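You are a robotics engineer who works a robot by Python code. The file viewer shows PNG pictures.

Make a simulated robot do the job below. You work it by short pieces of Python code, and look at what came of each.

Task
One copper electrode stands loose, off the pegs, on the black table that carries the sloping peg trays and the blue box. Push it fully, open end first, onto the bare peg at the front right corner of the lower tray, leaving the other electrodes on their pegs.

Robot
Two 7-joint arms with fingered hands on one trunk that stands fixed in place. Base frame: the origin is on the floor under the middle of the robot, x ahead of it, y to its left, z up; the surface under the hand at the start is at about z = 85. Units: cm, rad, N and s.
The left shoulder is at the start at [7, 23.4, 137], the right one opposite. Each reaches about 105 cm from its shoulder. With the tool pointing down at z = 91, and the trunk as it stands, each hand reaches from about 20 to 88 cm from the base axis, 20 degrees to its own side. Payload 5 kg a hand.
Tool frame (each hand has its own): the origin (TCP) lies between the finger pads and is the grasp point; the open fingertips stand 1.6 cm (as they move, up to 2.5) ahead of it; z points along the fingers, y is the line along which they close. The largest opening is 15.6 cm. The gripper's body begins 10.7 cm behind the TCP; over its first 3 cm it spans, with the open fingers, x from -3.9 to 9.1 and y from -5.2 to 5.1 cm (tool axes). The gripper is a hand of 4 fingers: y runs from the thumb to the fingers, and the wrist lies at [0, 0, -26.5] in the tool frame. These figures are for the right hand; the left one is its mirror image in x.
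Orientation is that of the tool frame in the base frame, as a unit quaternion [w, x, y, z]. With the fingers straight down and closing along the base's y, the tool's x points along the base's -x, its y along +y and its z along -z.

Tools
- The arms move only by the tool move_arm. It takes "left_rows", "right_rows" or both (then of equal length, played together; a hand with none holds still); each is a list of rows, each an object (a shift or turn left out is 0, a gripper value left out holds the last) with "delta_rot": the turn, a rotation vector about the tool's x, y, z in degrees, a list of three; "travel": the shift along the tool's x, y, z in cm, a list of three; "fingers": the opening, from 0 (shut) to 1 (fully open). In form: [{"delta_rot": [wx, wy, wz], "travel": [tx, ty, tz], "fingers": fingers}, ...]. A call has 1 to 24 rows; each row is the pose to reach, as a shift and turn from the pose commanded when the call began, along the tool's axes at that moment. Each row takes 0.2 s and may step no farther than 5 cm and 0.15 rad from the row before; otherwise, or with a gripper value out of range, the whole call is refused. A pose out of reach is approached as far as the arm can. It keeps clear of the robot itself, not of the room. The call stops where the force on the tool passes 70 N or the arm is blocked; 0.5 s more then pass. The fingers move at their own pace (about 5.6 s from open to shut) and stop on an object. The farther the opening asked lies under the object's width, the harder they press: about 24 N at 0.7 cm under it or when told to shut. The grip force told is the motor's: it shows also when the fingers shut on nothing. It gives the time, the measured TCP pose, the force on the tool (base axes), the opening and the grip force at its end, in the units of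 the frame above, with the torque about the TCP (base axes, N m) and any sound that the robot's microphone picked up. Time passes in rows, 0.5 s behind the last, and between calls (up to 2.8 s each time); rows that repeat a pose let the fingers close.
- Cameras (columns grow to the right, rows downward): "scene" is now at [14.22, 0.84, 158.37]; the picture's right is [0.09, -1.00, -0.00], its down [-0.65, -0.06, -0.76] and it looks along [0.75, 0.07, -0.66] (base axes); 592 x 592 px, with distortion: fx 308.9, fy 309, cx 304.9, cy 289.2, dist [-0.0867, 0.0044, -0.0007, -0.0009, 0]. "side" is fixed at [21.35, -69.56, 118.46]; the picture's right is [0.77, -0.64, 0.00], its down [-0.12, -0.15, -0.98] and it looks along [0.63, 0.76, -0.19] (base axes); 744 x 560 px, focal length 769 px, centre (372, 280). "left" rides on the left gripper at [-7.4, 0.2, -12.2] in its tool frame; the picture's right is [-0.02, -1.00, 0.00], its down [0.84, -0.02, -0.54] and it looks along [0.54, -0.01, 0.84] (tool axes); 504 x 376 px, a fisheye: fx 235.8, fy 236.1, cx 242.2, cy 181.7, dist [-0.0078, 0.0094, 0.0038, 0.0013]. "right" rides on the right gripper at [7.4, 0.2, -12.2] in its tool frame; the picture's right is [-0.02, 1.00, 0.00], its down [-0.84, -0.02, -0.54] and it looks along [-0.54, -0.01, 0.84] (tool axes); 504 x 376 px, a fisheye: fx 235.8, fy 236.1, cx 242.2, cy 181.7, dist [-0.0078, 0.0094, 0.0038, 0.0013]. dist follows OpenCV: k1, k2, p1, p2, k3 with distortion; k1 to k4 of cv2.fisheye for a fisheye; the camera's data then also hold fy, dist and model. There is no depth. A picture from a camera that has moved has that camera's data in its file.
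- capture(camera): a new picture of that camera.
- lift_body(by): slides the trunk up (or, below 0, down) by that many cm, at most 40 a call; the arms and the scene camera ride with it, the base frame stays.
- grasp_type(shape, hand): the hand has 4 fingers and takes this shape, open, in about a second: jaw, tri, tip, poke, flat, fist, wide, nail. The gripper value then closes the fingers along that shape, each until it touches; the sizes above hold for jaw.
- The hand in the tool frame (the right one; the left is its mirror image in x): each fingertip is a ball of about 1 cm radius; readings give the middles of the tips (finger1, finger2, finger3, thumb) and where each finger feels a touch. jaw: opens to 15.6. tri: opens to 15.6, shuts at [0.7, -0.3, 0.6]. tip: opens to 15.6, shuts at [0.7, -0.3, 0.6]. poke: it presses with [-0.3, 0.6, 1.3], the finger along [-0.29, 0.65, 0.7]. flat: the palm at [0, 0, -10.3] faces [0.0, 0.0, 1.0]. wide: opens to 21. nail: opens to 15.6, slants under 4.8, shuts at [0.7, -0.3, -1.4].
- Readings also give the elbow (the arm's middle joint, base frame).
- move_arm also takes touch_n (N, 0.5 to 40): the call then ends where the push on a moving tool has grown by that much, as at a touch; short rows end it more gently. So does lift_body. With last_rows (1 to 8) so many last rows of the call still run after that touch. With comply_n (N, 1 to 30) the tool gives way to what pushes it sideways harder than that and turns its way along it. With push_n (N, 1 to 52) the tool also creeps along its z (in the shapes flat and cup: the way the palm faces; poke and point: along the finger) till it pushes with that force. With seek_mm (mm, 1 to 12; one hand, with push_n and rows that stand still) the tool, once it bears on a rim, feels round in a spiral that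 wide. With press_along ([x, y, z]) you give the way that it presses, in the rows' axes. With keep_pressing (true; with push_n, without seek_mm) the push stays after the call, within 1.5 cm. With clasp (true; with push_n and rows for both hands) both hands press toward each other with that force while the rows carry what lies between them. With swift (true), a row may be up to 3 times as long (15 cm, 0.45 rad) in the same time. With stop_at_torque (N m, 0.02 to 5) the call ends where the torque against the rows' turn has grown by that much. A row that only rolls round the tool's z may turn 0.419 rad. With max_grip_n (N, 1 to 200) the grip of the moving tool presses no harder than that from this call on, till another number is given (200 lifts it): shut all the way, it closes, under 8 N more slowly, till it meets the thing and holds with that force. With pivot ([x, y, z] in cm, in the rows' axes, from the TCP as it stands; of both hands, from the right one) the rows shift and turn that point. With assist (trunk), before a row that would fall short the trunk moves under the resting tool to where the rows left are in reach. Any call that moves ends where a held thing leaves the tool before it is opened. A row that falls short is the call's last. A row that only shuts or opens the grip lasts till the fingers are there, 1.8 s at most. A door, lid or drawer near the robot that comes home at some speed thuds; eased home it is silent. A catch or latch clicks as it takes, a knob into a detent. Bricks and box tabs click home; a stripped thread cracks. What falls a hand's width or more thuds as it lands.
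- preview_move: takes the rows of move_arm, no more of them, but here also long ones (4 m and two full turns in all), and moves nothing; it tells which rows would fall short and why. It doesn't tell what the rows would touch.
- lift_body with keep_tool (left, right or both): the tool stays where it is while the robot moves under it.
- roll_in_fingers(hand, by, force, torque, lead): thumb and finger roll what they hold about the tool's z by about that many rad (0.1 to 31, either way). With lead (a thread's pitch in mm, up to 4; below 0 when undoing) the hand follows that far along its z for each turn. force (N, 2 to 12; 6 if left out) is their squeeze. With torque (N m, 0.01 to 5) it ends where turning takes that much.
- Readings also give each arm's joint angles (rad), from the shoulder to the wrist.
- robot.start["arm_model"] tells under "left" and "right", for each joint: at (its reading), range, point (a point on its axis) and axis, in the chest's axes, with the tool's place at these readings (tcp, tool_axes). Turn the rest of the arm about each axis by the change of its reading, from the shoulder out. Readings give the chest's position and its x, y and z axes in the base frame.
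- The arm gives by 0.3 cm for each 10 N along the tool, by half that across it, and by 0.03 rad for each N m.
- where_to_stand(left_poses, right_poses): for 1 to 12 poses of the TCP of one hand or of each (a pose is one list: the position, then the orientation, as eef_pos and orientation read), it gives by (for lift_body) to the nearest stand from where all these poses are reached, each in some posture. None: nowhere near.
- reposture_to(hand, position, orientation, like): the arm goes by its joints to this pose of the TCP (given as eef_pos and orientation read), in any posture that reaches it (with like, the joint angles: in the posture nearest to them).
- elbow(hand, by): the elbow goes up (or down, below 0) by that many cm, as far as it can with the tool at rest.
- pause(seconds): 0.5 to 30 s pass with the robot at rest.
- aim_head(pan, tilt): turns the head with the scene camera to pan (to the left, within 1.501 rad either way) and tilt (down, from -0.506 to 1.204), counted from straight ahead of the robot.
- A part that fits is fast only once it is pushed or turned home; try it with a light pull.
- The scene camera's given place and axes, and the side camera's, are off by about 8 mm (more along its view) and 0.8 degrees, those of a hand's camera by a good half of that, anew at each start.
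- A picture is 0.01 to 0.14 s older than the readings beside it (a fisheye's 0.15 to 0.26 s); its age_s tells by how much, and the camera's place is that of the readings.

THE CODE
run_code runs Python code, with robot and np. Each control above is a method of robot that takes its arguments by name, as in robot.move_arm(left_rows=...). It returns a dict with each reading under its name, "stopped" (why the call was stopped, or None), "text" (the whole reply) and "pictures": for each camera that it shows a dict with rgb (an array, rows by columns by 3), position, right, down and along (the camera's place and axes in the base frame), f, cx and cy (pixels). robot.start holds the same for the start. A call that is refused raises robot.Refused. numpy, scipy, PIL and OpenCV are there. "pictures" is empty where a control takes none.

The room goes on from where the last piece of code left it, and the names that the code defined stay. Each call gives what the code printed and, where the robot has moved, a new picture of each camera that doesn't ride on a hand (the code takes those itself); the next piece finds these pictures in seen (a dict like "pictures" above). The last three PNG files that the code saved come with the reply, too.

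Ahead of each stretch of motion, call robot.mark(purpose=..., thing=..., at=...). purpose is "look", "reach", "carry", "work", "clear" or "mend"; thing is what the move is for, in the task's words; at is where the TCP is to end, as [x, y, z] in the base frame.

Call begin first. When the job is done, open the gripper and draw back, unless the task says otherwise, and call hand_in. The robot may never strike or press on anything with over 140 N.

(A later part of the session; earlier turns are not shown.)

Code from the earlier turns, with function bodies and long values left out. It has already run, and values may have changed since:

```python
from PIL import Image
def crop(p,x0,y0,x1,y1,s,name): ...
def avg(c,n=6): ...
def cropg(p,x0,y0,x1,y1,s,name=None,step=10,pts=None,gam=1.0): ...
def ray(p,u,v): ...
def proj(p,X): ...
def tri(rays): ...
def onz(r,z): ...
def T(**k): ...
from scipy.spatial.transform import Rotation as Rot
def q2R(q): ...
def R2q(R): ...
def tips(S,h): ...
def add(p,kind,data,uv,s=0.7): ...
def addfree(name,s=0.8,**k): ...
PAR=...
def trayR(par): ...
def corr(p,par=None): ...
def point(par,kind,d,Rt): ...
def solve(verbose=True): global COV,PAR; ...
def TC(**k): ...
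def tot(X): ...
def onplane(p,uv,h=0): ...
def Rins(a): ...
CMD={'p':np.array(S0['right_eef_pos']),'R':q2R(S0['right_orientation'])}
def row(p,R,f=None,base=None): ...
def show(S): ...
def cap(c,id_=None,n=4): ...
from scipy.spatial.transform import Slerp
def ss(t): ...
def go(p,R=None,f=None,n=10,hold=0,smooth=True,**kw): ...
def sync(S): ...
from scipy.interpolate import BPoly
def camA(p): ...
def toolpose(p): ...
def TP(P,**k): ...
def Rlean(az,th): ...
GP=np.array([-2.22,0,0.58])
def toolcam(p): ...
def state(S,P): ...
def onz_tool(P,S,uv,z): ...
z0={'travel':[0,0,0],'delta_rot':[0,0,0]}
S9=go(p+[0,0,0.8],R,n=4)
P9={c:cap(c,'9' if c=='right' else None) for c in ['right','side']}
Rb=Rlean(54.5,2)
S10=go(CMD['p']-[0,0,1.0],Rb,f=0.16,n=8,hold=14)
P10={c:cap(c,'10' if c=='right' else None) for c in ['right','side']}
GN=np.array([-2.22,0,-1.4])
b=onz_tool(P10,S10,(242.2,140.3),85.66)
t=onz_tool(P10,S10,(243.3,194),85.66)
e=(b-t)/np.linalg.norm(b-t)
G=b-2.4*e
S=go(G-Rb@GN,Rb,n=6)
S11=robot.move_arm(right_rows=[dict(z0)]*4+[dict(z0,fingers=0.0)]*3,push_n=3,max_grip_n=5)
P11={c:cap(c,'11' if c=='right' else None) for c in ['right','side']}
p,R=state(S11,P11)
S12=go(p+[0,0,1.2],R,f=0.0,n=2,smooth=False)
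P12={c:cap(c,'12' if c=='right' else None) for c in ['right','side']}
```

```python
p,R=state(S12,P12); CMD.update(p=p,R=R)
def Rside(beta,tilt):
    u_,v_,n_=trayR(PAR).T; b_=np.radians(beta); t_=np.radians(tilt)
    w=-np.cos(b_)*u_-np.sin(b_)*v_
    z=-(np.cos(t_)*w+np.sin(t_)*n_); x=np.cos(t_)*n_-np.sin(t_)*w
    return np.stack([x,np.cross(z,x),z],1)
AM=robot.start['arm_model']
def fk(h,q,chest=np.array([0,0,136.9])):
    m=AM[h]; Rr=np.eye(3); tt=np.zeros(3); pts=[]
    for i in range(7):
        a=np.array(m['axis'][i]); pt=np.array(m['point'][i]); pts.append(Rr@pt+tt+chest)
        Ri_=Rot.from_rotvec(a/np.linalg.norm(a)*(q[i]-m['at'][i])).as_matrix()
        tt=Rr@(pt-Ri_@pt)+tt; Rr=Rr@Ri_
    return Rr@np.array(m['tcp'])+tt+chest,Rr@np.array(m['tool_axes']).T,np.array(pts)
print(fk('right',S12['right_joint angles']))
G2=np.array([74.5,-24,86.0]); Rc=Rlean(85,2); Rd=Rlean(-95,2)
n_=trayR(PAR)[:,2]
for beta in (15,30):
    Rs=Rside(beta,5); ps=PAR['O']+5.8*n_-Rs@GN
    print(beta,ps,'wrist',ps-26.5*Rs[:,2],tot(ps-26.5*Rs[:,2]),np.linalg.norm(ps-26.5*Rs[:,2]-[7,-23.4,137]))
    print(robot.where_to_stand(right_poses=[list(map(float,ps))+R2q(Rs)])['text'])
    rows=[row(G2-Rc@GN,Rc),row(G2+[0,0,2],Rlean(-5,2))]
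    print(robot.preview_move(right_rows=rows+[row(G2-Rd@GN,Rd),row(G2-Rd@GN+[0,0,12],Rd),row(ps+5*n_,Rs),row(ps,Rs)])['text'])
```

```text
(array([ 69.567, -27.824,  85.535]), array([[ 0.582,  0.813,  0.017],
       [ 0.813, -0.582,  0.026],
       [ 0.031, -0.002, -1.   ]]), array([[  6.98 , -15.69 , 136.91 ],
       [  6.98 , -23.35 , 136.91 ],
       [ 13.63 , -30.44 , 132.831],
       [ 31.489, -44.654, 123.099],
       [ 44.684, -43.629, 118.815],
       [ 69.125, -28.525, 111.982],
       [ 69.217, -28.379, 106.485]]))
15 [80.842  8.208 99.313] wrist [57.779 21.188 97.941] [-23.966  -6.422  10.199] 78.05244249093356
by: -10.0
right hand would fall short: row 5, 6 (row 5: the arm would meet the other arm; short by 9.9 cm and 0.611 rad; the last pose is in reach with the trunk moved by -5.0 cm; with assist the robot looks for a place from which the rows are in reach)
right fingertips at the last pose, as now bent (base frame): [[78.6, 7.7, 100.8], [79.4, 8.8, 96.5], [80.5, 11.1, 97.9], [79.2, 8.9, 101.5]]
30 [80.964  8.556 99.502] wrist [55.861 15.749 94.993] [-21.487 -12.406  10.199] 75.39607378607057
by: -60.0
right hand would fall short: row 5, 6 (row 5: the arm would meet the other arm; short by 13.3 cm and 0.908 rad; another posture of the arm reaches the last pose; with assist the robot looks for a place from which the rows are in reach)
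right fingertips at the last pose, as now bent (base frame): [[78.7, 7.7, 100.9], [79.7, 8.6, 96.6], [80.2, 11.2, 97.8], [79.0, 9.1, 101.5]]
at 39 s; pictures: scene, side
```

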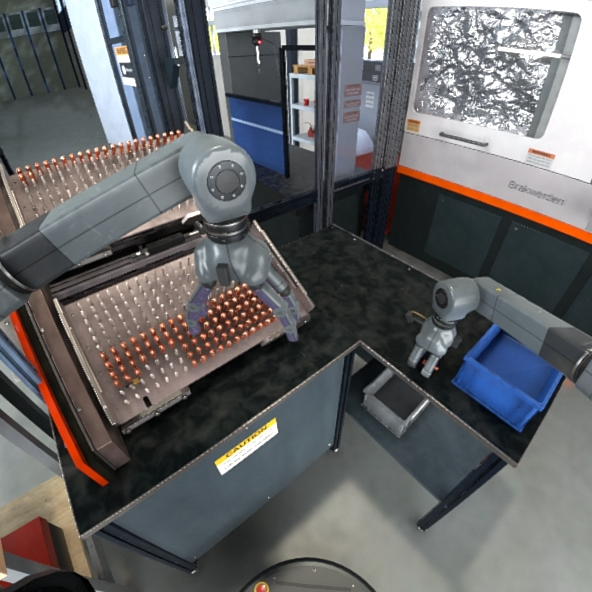

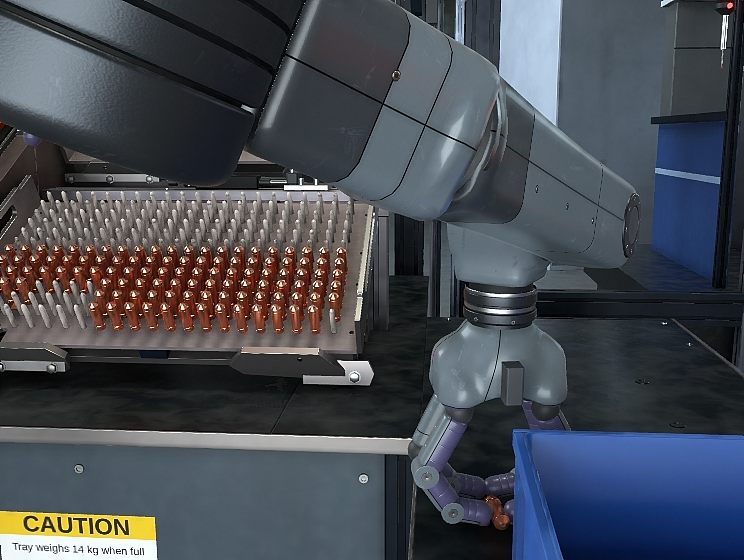

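```python
GN=np.array([-2.2,-0.08,-1.48])
p,R=state(S12,P12); CMD.update(p=p,R=R)
g0=p+R@GN; G2=np.array([74.3,-24,86.12])
robot.mark(purpose="mend",thing="copper electrode, laid clear of the blue box for a new grip",at=[float(x) for x in G2-Rc@GN])
sl=Slerp([0,1],Rot.from_matrix([R,Rc])); rows=[]
for i in range(1,11):
    t=ss(min(i/8,1)); tz=ss(np.clip((i-5)/5,0,1)); Rr=sl(t).as_matrix()
    rows.append(row(g0+(G2-g0)*[t,t,tz]-Rr@GN,Rr,0.0))
S13=robot.move_arm(right_rows=rows); show(S13)
P13={c:cap(c,'13' if c=='right' else None) for c in ['right','side']}
print(tips(S13,'right'))
cropg(P13['right'],160,100,330,260,6,'a.png',gam=0.7)
cropg(P13['side'],420,440,540,540,7,'b.png',pts=proj(corr(P13['side']),tips(S13,'right')),gam=0.7)
```

```text
time: 41.7
right_eef_pos: [74.52, -21.76, 84.61]
right_orientation: [-0.012, 0.737, 0.676, 0.013]
right_ft_force: [0.8, 0.1, -0.9]
right_moment: [-0.05, 0.0, -0.03]
right_opening: 0.42
right_gripper_force: 2.4
right_shape: nail
right_fingertips: [[2.24, 0.6, -1.4], [-2.2, 1.4, -1.4], [-2.19, -1.48, -1.44], [2.24, -1.06, -1.39]]
right_touch: [-, [-2.2, 0.59, -1.35], [-2.23, -0.7, -1.28], -]
right_joint angles: [1.094, 0.489, -1.286, 0.777, -1.869, 1.297, -2.791]
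right_elbow: [36.15, -37.0, 122.75]
right joints allow a turn about the tool's z of: [5.76, -0.175]
chest position: [0.03, 0.0, 136.86]
[[ 75.307 -19.631  86.088]
 [ 75.721 -24.12   85.931]
 [ 72.853 -23.864  85.972]
 [ 73.653 -19.487  86.078]]
at 42 s; pictures: scene, side, a.png, b.png
```

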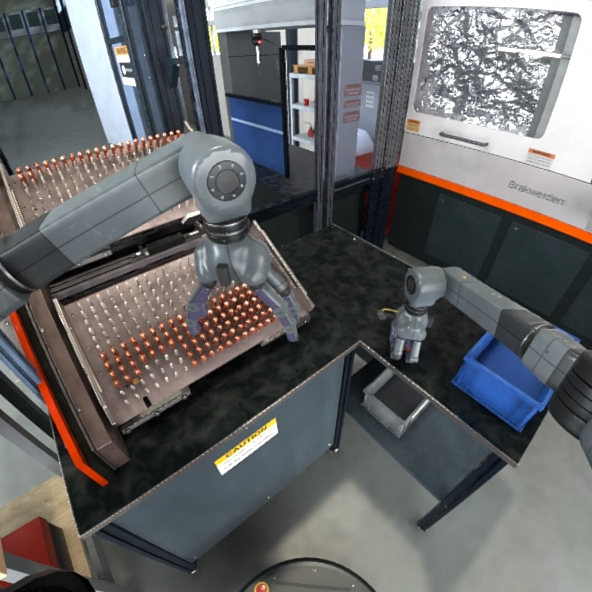

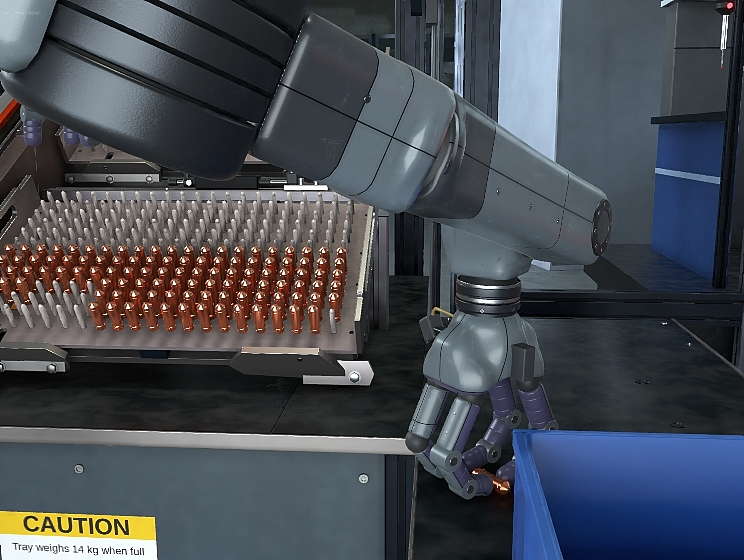

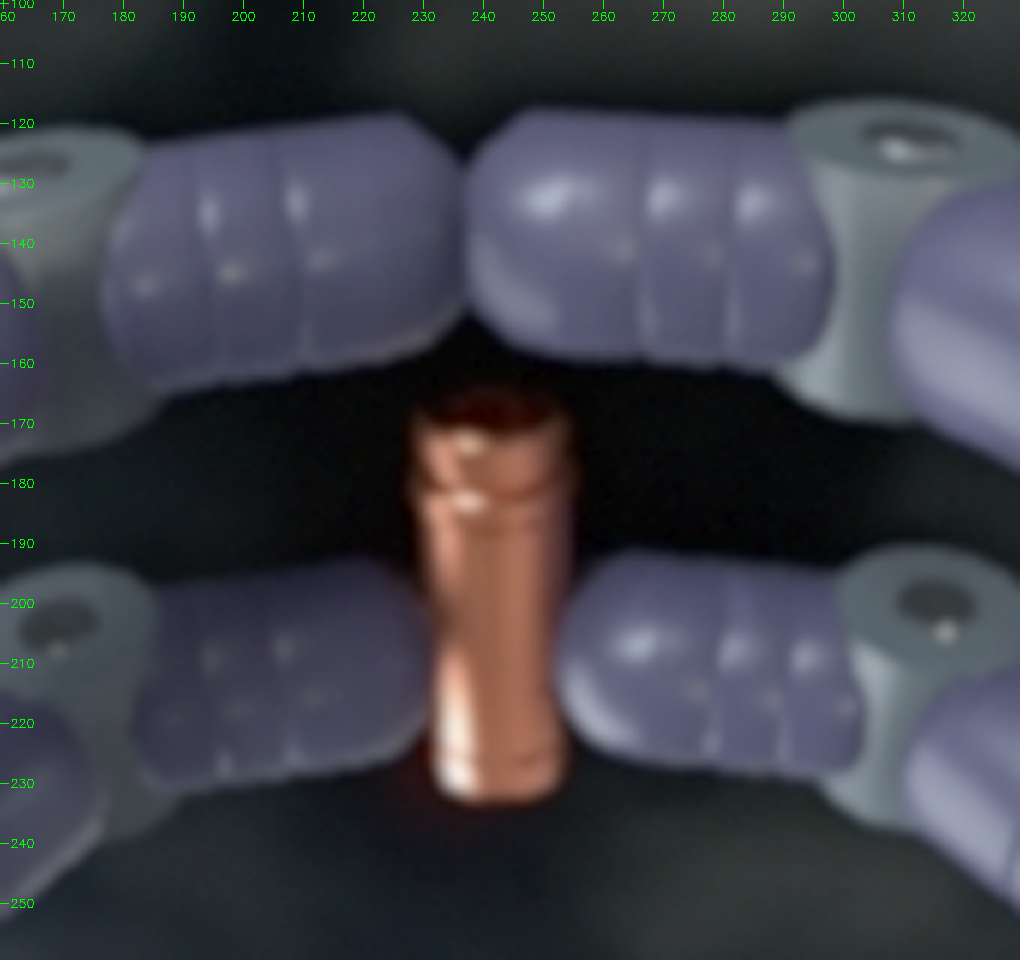

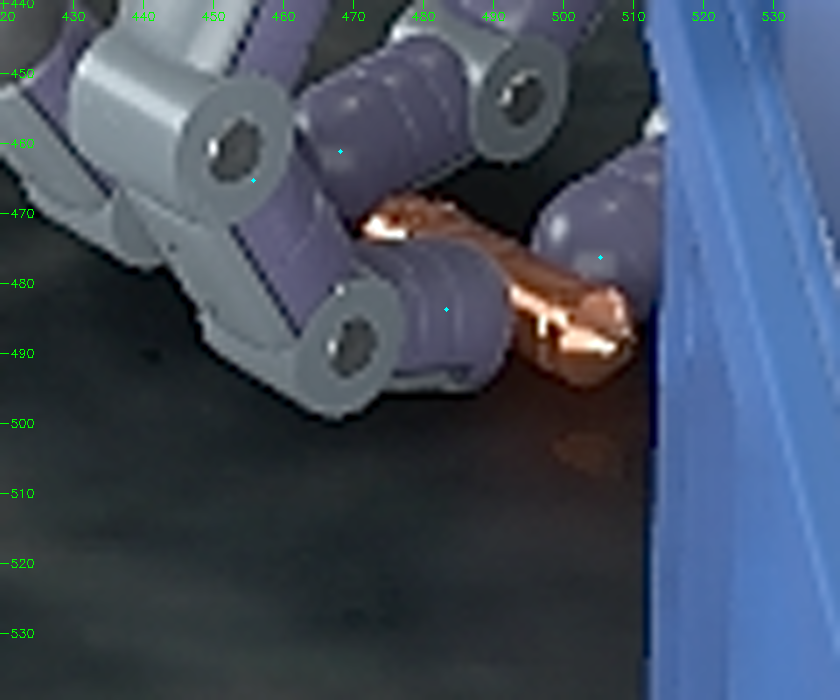

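```python
p,R=state(S13,P13); CMD.update(p=p,R=R)
g0=p+R@GN; print(g0)
Gh=g0+0.8*Rd[:,0]; Gh[2]=88.8
rows=[row(p,R,0.17)]
for dz in (0.6,1.6,2.5): rows.append(row(p+[0,0,dz],R,0.17))
S=robot.move_arm(right_rows=rows); show(S)
P14={c:cap(c,'14' if c=='right' else None) for c in ['right']}
p,R=state(S,P14); CMD.update(p=p,R=R)
g1=p+R@GN; rows=[]
for i in range(1,25):
    t=i/24; t=0.75*t+0.25*ss(t); Rr=Rlean(85-180*t,2)
    rows.append(row(g1+(Gh-g1)*t-Rr@GN,Rr,0.16))
S15=robot.move_arm(right_rows=rows); show(S15)
P15={c:cap(c,'15' if c=='right' else None) for c in ['right','side','scene','left']}
cropg(P14['right'],160,100,330,260,5,'a.png',gam=0.7)
cropg(P15['right'],160,100,330,260,6,'b.png',gam=0.7)
```

```text
[ 74.464 -23.914  86.029]
time: 43.7
right_eef_pos: [74.51, -21.75, 87.0]
right_orientation: [-0.011, 0.734, 0.679, 0.013]
right_ft_force: [-0.5, -0.7, -0.4]
right_moment: [0.02, -0.03, 0.0]
right_opening: 2.52
right_gripper_force: 0.0
right_shape: nail
right_fingertips: [[2.27, 2.29, -1.32], [-2.21, 2.29, -1.41], [-2.16, -2.36, -1.43], [2.21, -2.35, -1.37]]
right_joint angles: [1.119, 0.522, -1.285, 0.838, -1.864, 1.335, -2.775]
right_elbow: [36.51, -38.19, 123.72]
right joints allow a turn about the tool's z of: [5.76, -0.175]
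chest position: [0.02, 0.01, 136.85]
time: 49.0
right_eef_pos: [74.05, -27.05, 87.52]
right_orientation: [-0.014, -0.673, 0.739, -0.014]
right_ft_force: [0.9, 0.2, 0.6]
right_moment: [-0.04, -0.03, 0.02]
right_opening: 2.52
right_gripper_force: 0.1
right_shape: nail
right_fingertips: [[2.27, 2.29, -1.32], [-2.21, 2.29, -1.41], [-2.16, -2.22, -1.36], [2.24, -2.2, -1.42]]
right_joint angles: [1.059, 0.567, -1.143, 0.869, -2.021, 1.41, 0.347]
right_elbow: [35.05, -39.89, 122.89]
right joints allow a turn about the tool's z of: [2.618, -3.316]
chest position: [0.03, 0.0, 136.84]
at 49 s; pictures: scene, side, a.png, b.png
```

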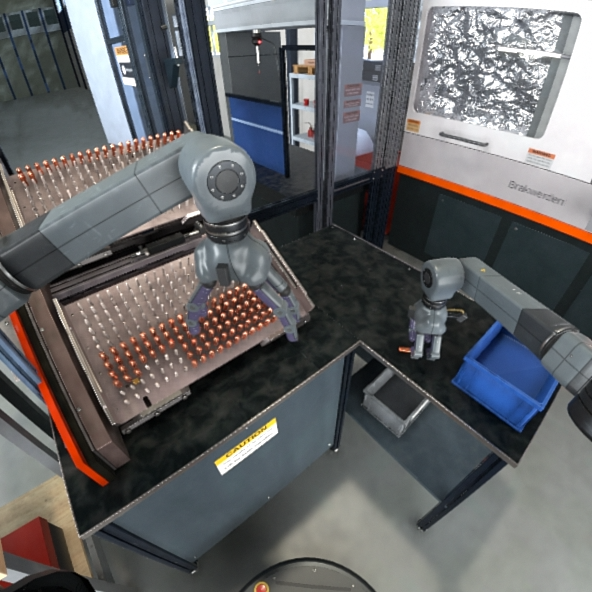

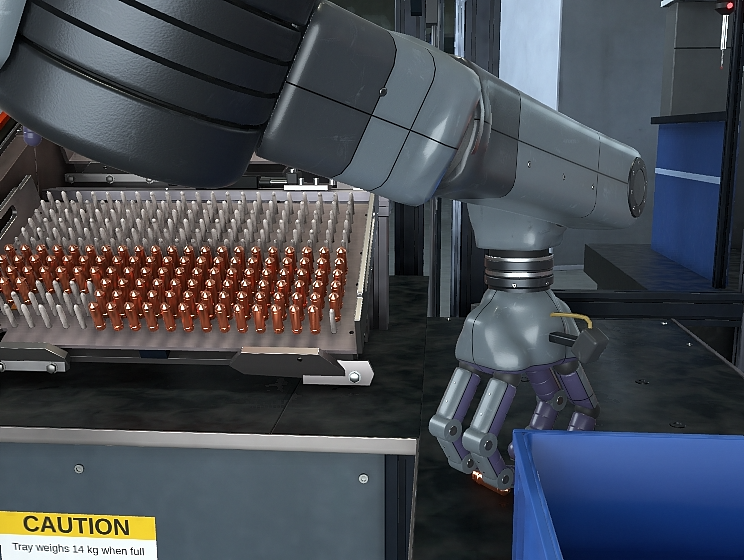

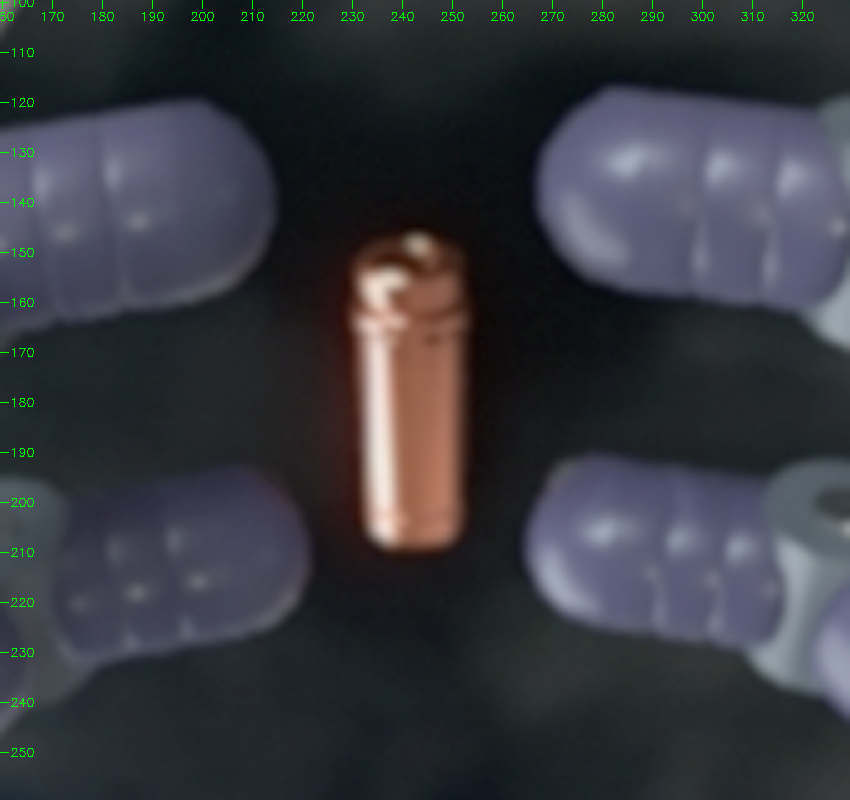

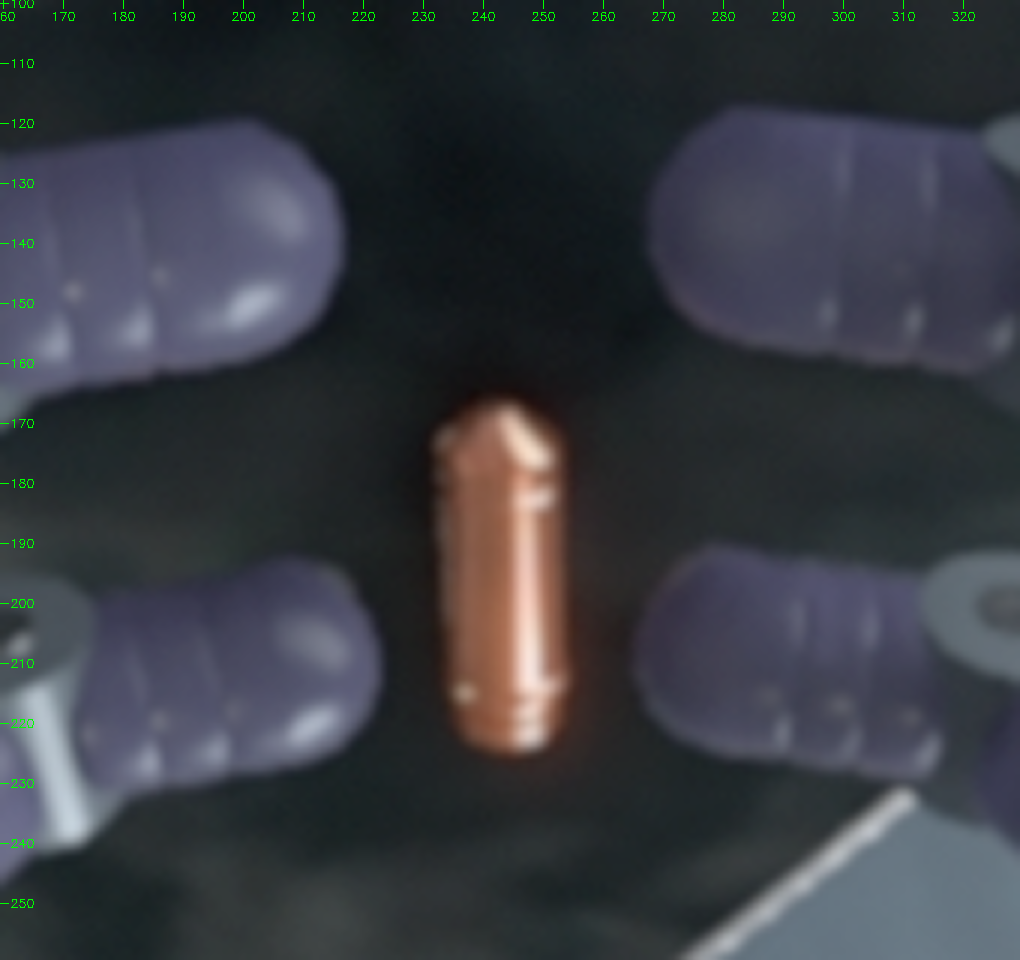

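```python
b14=onz_tool(P14,S,(241.3,151),85.66); t15=onz_tool(P15,S15,(242.5,167.8),85.66); m15=onz_tool(P15,S15,(243.9,213),85.66)
print(b14,t15,m15,np.linalg.norm(b14-t15))
def ik(h,q,p,R,chest,it=30):
    q=np.array(q,float); rg=np.array(AM[h]['range'])
    for k in range(it):
        pc,Rc_,_=fk(h,q,chest); err=np.r_[p-pc,30*Rot.from_matrix(R@Rc_.T).as_rotvec()]
        if np.linalg.norm(err)<0.02: break
        J=np.zeros((6,7))
        for i in range(7):
            d=q.copy(); d[i]+=1e-4; p2,R2,_=fk(h,d,chest); J[:,i]=np.r_[p2-pc,30*Rot.from_matrix(R2@Rc_.T).as_rotvec()]/1e-4
        q=np.clip(q+np.clip(J.T@np.linalg.solve(J@J.T+1.0*np.eye(6),err),-.2,.2),rg[:,0],rg[:,1])
    return q,np.linalg.norm(err)
def seg(a,b,r0,r1,n=5): return [(np.array(a)+(np.array(b)-np.array(a))*t,r0+(r1-r0)*t) for t in np.linspace(0,1,n)]
def hand_nail(y=1.43):
    s=[]
    for x in(-2.2,2.2):
        for sg in(1,-1):
            s+=seg([x,sg*y,-1.42],[x,sg*(y+2.35),-1.8],1.0,1.25)+seg([x,sg*(y+2.35),-1.8],[x,sg*(y+4.6),-4.9],1.25,1.4)+seg([x,sg*(y+4.6),-4.9],[x,sg*3.4,-10.2],1.4,1.8)
    for x in(-2.2,2.2):
        for yy in(-3.2,0,3.2): s+=seg([x,yy,-11],[x*0.7,yy*0.6,-15.5],2,2)
    s+=seg([0,0,-16],[0,0,-22],3.6,4.5)+[(np.array([0,0,-26.5]),6.5),(np.array([7.4,0.2,-12.6]),2.2)]
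    return s
def boxd(x,lo,hi):
    d=np.maximum(np.array(lo)-x,x-np.array(hi)); return np.linalg.norm(np.maximum(d,0))+min(d.max(),0)
Ut=np.array([0.708,-0.706,0]);Vt=np.array([0.706,0.708,0])
def clear(sph):
    out={}
    for X,r in sph:
        t=tot(X); tb=np.array([(X-PAR['f_tc'])@Ut,(X-PAR['f_tc'])@Vt,X[2]]); bb=np.array([(X-PAR['f_bt'])@Ut,(X-PAR['f_bt'])@Vt,X[2]])
        for k,d in dict(wall=min(boxd(t,[3.4,-3.7,-2],[4.3,32,5.7]),boxd(t,[3.4,2,-2],[5.5,32,6.5])),els=min(boxd(t,[-52,-.7,0],[-1.8,29,4.4]),boxd(t,[-52,1.8,0],[.7,29,4.4])),plate=boxd(t,[-55,-5,-5],[4,32,1]),table=min(boxd(tb,[-80,0,0],[50,50,85]),boxd(tb,[0,-50,0],[50,50,85])),box=boxd(bb,[0,-21,85],[31,0,97])).items():
            out[k]=min(out.get(k,99),round(d-r,1))
    return out
def carry_path(g0,R0,g1,R1,N=24):
    n_=trayR(PAR)[:,2]
    ctrl=np.array([g0,g0+[0,0,9],[82,-19,101],[86,-7,105],g1+3*n_+[0,-1,0],g1]); bz=BPoly(ctrl[:,None,:],[0,1]); sl=Slerp([0,1],Rot.from_matrix([R0,R1])); out=[]
    for i in range(1,N+1):
        t=i/N; R=sl(0.5*t+0.5*ss(t)).as_matrix(); out.append((bz(0.3*t+0.7*ss(t))-R@GN,R))
    return out
Rs=Rside(28,4)
for dz in(-12,-20):
    chest=np.array([0,0,136.9+dz]); q=np.array(S15['right_joint angles']); print('trunk',dz)
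    for i,(p,R) in enumerate(carry_path(np.array([74.4,-24.7,88.5]),Rd,PAR['O']+9.5*n_,Rs)+[(PAR['O']+5.8*n_-Rs@GN,Rs)]):
        q,er=ik('right',q,p,R,chest); pts=fk('right',q,chest)[2]
        if i%3==0 or i>22: print(p+R@GN,q.round(2),round(er,2),'elb',pts[3].round(0),'wr',pts[5].round(0),{k:float(v) for k,v in clear([(p+R@x,r) for x,r in hand_nail()]+seg(pts[3],pts[5],7,6)).items()})
for d in ([-4,0,6],[-6,8,4],[0,0,0]):
    q=np.array(S15['left_joint angles'])
    for t in np.linspace(0,1,8):
        chest=np.array([0,0,136.9-14*t]); q,er=ik('left',q,np.array(S15['left_eef_pos'])+t*np.array(d),q2R(S15['left_orientation']),chest)
    print(d,q,er,fk('left',q,chest)[2][3])
```

```text
[ 74.599 -21.542  85.66 ] [ 74.151 -25.79   85.66 ] [ 74.494 -21.955  85.66 ] 4.271834977867607
trunk -12
[ 74.419 -24.685  89.208] [ 1.18  0.67 -1.12  1.07 -2.    1.59  0.41] 0.0 elb [ 35. -43. 115.] wr [ 73. -25. 114.] {'wall': 27.2, 'els': 33.6, 'plate': 29.1, 'table': 3.1, 'box': 5.5}
[ 75.072 -24.105  92.57 ] [ 1.23  0.7  -1.16  1.22 -2.1   1.58  0.46] 0.0 elb [ 35. -44. 116.] wr [ 71. -22. 117.] {'wall': 26.2, 'els': 32.2, 'plate': 28.3, 'table': 6.0, 'box': 6.3}
[ 77.139 -21.653  96.55 ] [ 1.3   0.67 -1.22  1.33 -2.27  1.57  0.5 ] 0.0 elb [ 36. -43. 118.] wr [ 69. -16. 120.] {'wall': 23.5, 'els': 29.2, 'plate': 26.2, 'table': 9.4, 'box': 9.5}
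[ 79.847 -16.398  99.998] [ 1.38  0.57 -1.31  1.38 -2.47  1.57  0.56] 0.0 elb [ 38. -40. 120.] wr [ 67.  -8. 120.] {'wall': 18.9, 'els': 23.8, 'plate': 22.4, 'table': 12.3, 'box': 15.6}
[ 81.371  -8.786 102.187] [ 1.43  0.41 -1.42  1.4  -2.71  1.59  0.63] 0.0 elb [ 40. -34. 121.] wr [ 64.   1. 117.] {'wall': 12.8, 'els': 16.9, 'plate': 17.4, 'table': 14.1, 'box': 22.0}
[ 80.866  -0.811 102.777] [ 1.51  0.23 -1.63  1.37 -2.86  1.62  0.74] 0.02 elb [ 42. -28. 122.] wr [ 60.   9. 112.] {'wall': 7.1, 'els': 10.7, 'plate': 12.4, 'table': 14.0, 'box': 25.4}
[ 79.485   5.114 102.083] [ 1.63  0.02 -1.93  1.3  -2.86  1.64  0.9 ] 0.02 elb [ 42. -21. 126.] wr [ 57.  14. 106.] {'wall': 4.6, 'els': 6.6, 'plate': 9.4, 'table': 12.8, 'box': 30.6}
[ 78.865   7.915 101.003] [ 1.67 -0.15 -2.16  1.23 -2.86  1.65  1.01] 0.02 elb [ 41. -15. 127.] wr [ 55.  16. 101.] {'wall': 3.5, 'els': 4.6, 'plate': 7.8, 'table': 9.2, 'box': 33.4}
[ 78.942   8.475 100.511] [ 1.68 -0.22 -2.27  1.2  -2.86  1.66  1.06] 0.02 elb [ 41. -13. 127.] wr [55. 15. 98.] {'wall': 3.0, 'els': 3.9, 'plate': 7.2, 'table': 6.7, 'box': 34.3}
[80.23   9.766 97.291] [ 1.59 -0.29 -2.31  1.03 -2.86  1.6   1.07] 0.02 elb [ 40. -11. 123.] wr [56. 17. 95.] {'wall': 0.6, 'els': 0.2, 'plate': 3.5, 'table': 3.4, 'box': 34.4}
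trunk -20
[ 74.419 -24.685  89.208] [ 1.28  0.69 -1.12  1.11 -1.96  1.7   0.42] 0.01 elb [ 35. -43. 110.] wr [ 73. -25. 114.] {'wall': 27.2, 'els': 33.6, 'plate': 29.1, 'table': 3.1, 'box': 5.5}
[ 75.072 -24.105  92.57 ] [ 1.34  0.71 -1.15  1.24 -2.06  1.69  0.44] 0.0 elb [ 35. -44. 112.] wr [ 71. -22. 117.] {'wall': 26.2, 'els': 32.2, 'plate': 28.3, 'table': 6.0, 'box': 6.3}
[ 77.139 -21.653  96.55 ] [ 1.41  0.67 -1.21  1.33 -2.21  1.67  0.46] 0.0 elb [ 36. -43. 114.] wr [ 69. -16. 120.] {'wall': 23.5, 'els': 29.2, 'plate': 26.2, 'table': 9.4, 'box': 9.5}
[ 79.847 -16.398  99.998] [ 1.49  0.57 -1.29  1.38 -2.4   1.65  0.5 ] 0.0 elb [ 38. -40. 115.] wr [ 67.  -8. 120.] {'wall': 18.9, 'els': 23.8, 'plate': 22.4, 'table': 12.3, 'box': 15.6}
[ 81.371  -8.786 102.187] [ 1.54  0.42 -1.4   1.4  -2.62  1.65  0.56] 0.0 elb [ 40. -35. 117.] wr [ 64.   1. 117.] {'wall': 12.8, 'els': 16.9, 'plate': 17.4, 'table': 14.1, 'box': 18.6}
[ 80.866  -0.811 102.777] [ 1.57  0.26 -1.53  1.42 -2.83  1.67  0.62] 0.0 elb [ 42. -29. 117.] wr [ 60.   9. 112.] {'wall': 7.1, 'els': 10.7, 'plate': 12.4, 'table': 14.0, 'box': 20.9}
[ 79.485   5.114 102.083] [ 1.69  0.09 -1.81  1.39 -2.86  1.68  0.77] 0.02 elb [ 42. -23. 120.] wr [ 57.  14. 106.] {'wall': 4.6, 'els': 6.6, 'plate': 9.4, 'table': 12.8, 'box': 26.1}
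[ 78.865   7.915 101.003] [ 1.78 -0.05 -2.04  1.35 -2.86  1.67  0.89] 0.02 elb [ 41. -18. 123.] wr [ 55.  16. 101.] {'wall': 3.5, 'els': 4.6, 'plate': 7.8, 'table': 9.2, 'box': 30.2}
[ 78.942   8.475 100.511] [ 1.81 -0.12 -2.15  1.33 -2.86  1.67  0.95] 0.02 elb [ 41. -16. 123.] wr [55. 15. 98.] {'wall': 3.0, 'els': 3.9, 'plate': 7.2, 'table': 6.7, 'box': 31.3}
[80.23   9.766 97.291] [ 1.74 -0.2  -2.19  1.2  -2.86  1.63  0.98] 0.01 elb [ 41. -14. 121.] wr [56. 17. 95.] {'wall': 0.6, 'els': 0.2, 'plate': 3.5, 'table': 3.4, 'box': 31.5}
[-4, 0, 6] [ 1.934  0.898 -1.344  1.777 -1.215  2.007 -0.585] 0.14525532435346578 [ 29.523  48.859 132.273]
[-6, 8, 4] [ 1.94   1.139 -1.369  1.89  -1.227  2.007 -0.724] 0.6041523923607491 [ 23.19   53.932 129.891]
[0, 0, 0] [ 1.682  0.867 -1.194  1.757 -1.401  2.007 -0.63 ] 0.056162353597374 [ 31.761  48.182 126.886]
at 49 s; pictures: none, as the robot has not moved
```

```python
L={'p':np.array(S15['left_eef_pos']),'R':q2R(S15['left_orientation'])}
pl=np.array([44,29,126.]); lrows=[row(L['p']+(pl-L['p'])*ss(i/8),L['R'],base=L) for i in range(1,9)]
pv=robot.preview_move(left_rows=lrows); print(pv['text'])
if 'every row is in reach' in pv['text']:
    robot.mark(purpose="mend",thing="left hand and trunk, making room to bring the electrode to the peg",at=[44,29,113])
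    S=robot.move_arm(left_rows=lrows); print(S['stopped'],S['left_eef_pos'],S['left_elbow'],S['left_ft_force'])
    if not S['stopped']:
        S16=robot.lift_body(by=-13,keep_tool='right'); print(S16['text'])
        P16={c:cap(c,'16' if c=='right' else None) for c in ['right','side','scene','left']}
        p,R=state(S16,P16); CMD.update(p=p,R=R)
        path=carry_path(p+R@GN,R,PAR['O']+9.5*n_,Rs,22)+[(PAR['O']+5.8*n_-Rs@GN,Rs)]
        print(robot.preview_move(right_rows=[row(*x) for x in path])['text'])
        cropg(P16['right'],160,100,330,260,6,'a.png',gam=0.7)
```

```text
every row is in reach
left fingertips at the last pose, as now bent (base frame): [[46.1, 37.8, 125.5], [41.7, 37.8, 125.5], [41.7, 20.2, 125.5], [46.1, 20.2, 125.5]]
None [43.91, 28.92, 126.04] [16.3, 57.61, 136.96] [-0.1, -0.4, 0.5]
time: 53.3
left_eef_pos: [43.97, 29.04, 113.14]
left_orientation: [0.0, 0.0, 1.0, 0.0]
left_ft_force: [-0.1, 0.3, 0.5]
left_moment: [0.01, -0.01, 0.03]
left_opening: 15.61
left_gripper_force: 0.0
left_shape: jaw
left_fingertips: [[-2.21, 8.72, 0.57], [2.13, 8.85, 0.58], [2.22, -8.8, 0.55], [-2.21, -8.84, 0.6]]
left_joint angles: [1.408, 1.382, -1.014, 2.07, -1.4, 1.932, -0.859]
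left_elbow: [16.61, 57.42, 123.92]
right_eef_pos: [74.09, -27.06, 87.55]
right_orientation: [-0.015, -0.674, 0.738, -0.014]
right_ft_force: [-1.2, 0.2, 0.2]
right_moment: [0.0, 0.02, -0.02]
right_opening: 2.52
right_gripper_force: 0.1
right_shape: nail
right_fingertips: [[2.27, 2.29, -1.32], [-2.21, 2.29, -1.41], [-2.16, -2.22, -1.36], [2.24, -2.2, -1.42]]
right_joint angles: [1.185, 0.654, -1.103, 1.044, -1.981, 1.62, 0.401]
right_elbow: [34.98, -42.57, 113.79]
trunk travel left (down, up): [-62.5, 31.5]
chest position: [-0.03, 0.03, 123.91]
chest axes: [[1.0, 0.0, -0.0002], [0.0, 1.0, 0.0], [0.0002, 0.0, 1.0]]
head pan, tilt: [0.091, 0.714]
every row is in reach
right fingertips at the last pose, as now bent (base frame): [[78.5, 6.1, 100.3], [79.7, 7.7, 96.4], [80.6, 11.6, 98.3], [79.4, 10.0, 102.2]]
at 53 s; pictures: scene, side, a.png
```

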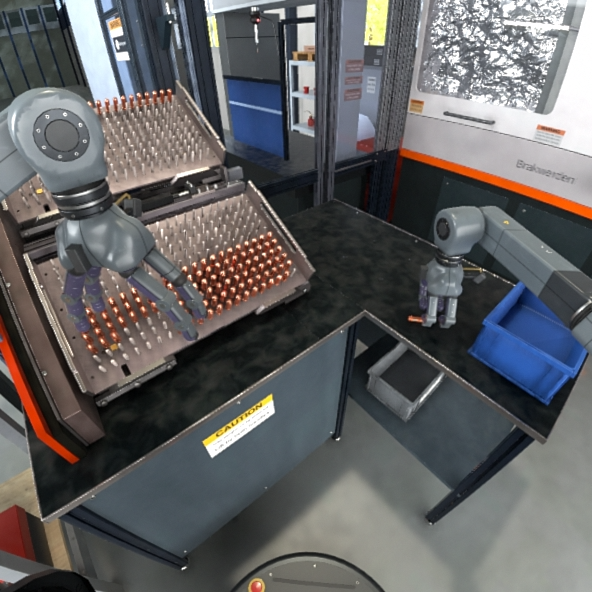

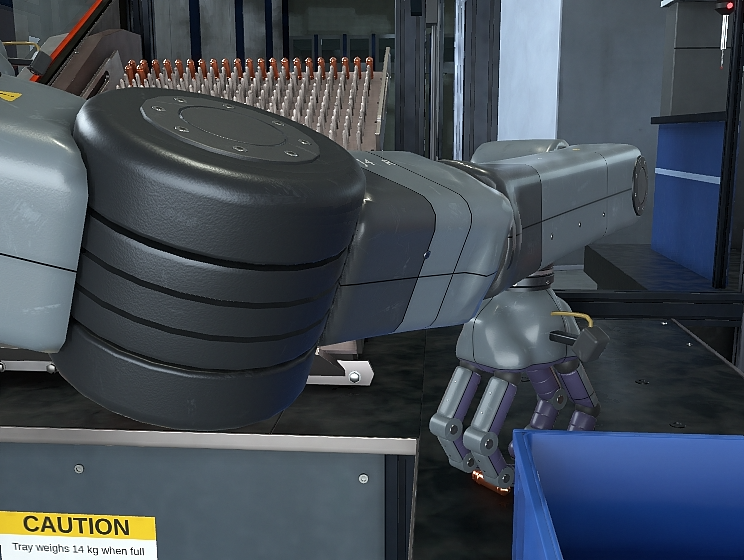

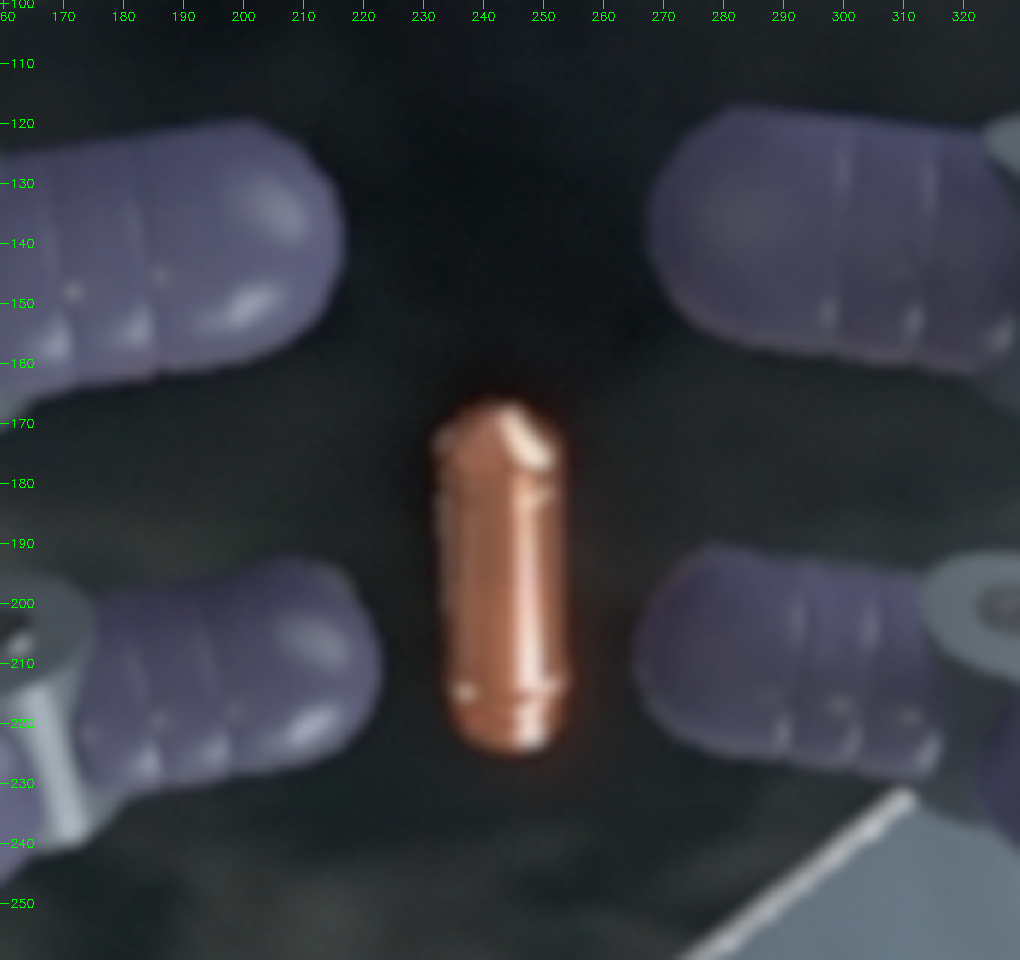

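```python
t16=onz_tool(P16,S16,(242.5,167.8),85.66); tt=(t16+t15)/2; e=np.array([np.cos(np.radians(84.7)),np.sin(np.radians(84.7)),0]); print(t16)
GN=np.array([-2.2,0,-1.42])
G=tt+1.28*e; G[2]=86.2
Rd=Rlean(-95.3,2)
robot.mark(purpose="reach",thing="loose copper electrode",at=[float(x) for x in G-Rd@GN])
S=go(G-Rd@GN,Rd,n=5); print(tips(S,'right')[1:3].mean(0),G)
S17=robot.move_arm(right_rows=[dict(z0)]*4+[dict(z0,fingers=0.0)]*3,push_n=3,max_grip_n=5); show(S17)
P17={c:cap(c,'17' if c=='right' else None) for c in ['right']}
print(tips(S17,'right'))
p,R=state(S17,P17); CMD.update(p=p,R=R)
S18=go(p+[0,0,1.6],R,f=0.0,n=2,smooth=False)
P18={c:cap(c,'18' if c=='right' else None) for c in ['right','side','scene']}
Image.fromarray(np.hstack([cropg(P['right'],200,130,290,280,6,gam=0.7) for P in(P17,P18)])).save('a.png')
cropg(P18['side'],420,420,540,520,7,'b.png',gam=0.7)
cropg(P18['scene'],395,285,465,345,10,'c.png',gam=0.7)
```

```text
[ 74.267 -25.776  85.66 ]
time: 54.6
right_eef_pos: [74.06, -26.65, 84.83]
right_orientation: [-0.012, -0.674, 0.738, -0.01]
right_ft_force: [0.3, -0.6, 0.6]
right_moment: [-0.03, 0.03, 0.0]
right_opening: 2.52
right_gripper_force: 0.1
right_shape: nail
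right_fingertips: [[2.27, 2.29, -1.32], [-2.21, 2.29, -1.41], [-2.16, -2.22, -1.36], [2.24, -2.2, -1.42]]
right_joint angles: [1.154, 0.641, -1.11, 1.018, -1.984, 1.578, 0.393]
right_elbow: [34.95, -41.88, 113.02]
right joints allow a turn about the tool's z of: [2.618, -3.316]
chest position: [-0.04, 0.03, 123.91]
[ 74.229 -24.429  86.146] [ 74.327 -24.509  86.2  ]
time: 57.4
right_eef_pos: [73.99, -26.56, 84.5]
right_orientation: [-0.013, -0.675, 0.738, -0.009]
right_ft_force: [0.0, 0.1, 1.9]
right_mean force: [-0.04, 0.12, 2.53]
right_moment: [0.04, 0.02, 0.02]
right_opening: 0.42
right_gripper_force: 4.9
right_shape: nail
right_fingertips: [[2.27, 0.6, -1.46], [-2.19, 1.42, -1.46], [-2.2, -1.44, -1.54], [2.26, -0.88, -1.48]]
right_touch: [-, [-2.29, 0.73, -1.31], [-2.19, -0.93, -1.18], -]
right_joint angles: [1.15, 0.641, -1.112, 1.018, -1.984, 1.573, 0.393]
right_elbow: [35.08, -41.96, 112.83]
right joints allow a turn about the tool's z of: [2.618, -3.316]
chest position: [-0.06, 0.04, 123.91]
[[ 73.201 -28.721  86.033]
 [ 72.781 -24.208  85.897]
 [ 75.631 -24.451  85.964]
 [ 74.676 -28.843  86.046]]
time: 58.3
right_eef_pos: [73.92, -26.66, 86.02]
right_orientation: [-0.012, -0.675, 0.738, -0.01]
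right_ft_force: [0.0, 0.9, 1.2]
right_moment: [-0.01, -0.02, 0.01]
right_opening: 0.33
right_gripper_force: 3.5
right_shape: nail
right_fingertips: [[2.19, 0.55, -1.47], [-2.23, 1.43, -1.36], [-2.18, -1.44, -1.41], [2.19, -1.02, -1.46]]
right_touch: [-, [-2.2, 0.72, -1.25], [-2.14, -0.74, -1.29], -]
right_joint angles: [1.166, 0.651, -1.108, 1.037, -1.979, 1.595, 0.4]
right_elbow: [34.81, -42.12, 113.65]
right joints allow a turn about the tool's z of: [2.618, -3.316]
chest position: [-0.03, 0.04, 123.91]
at 58 s; pictures: scene, side, a.png, b.png, c.png
```

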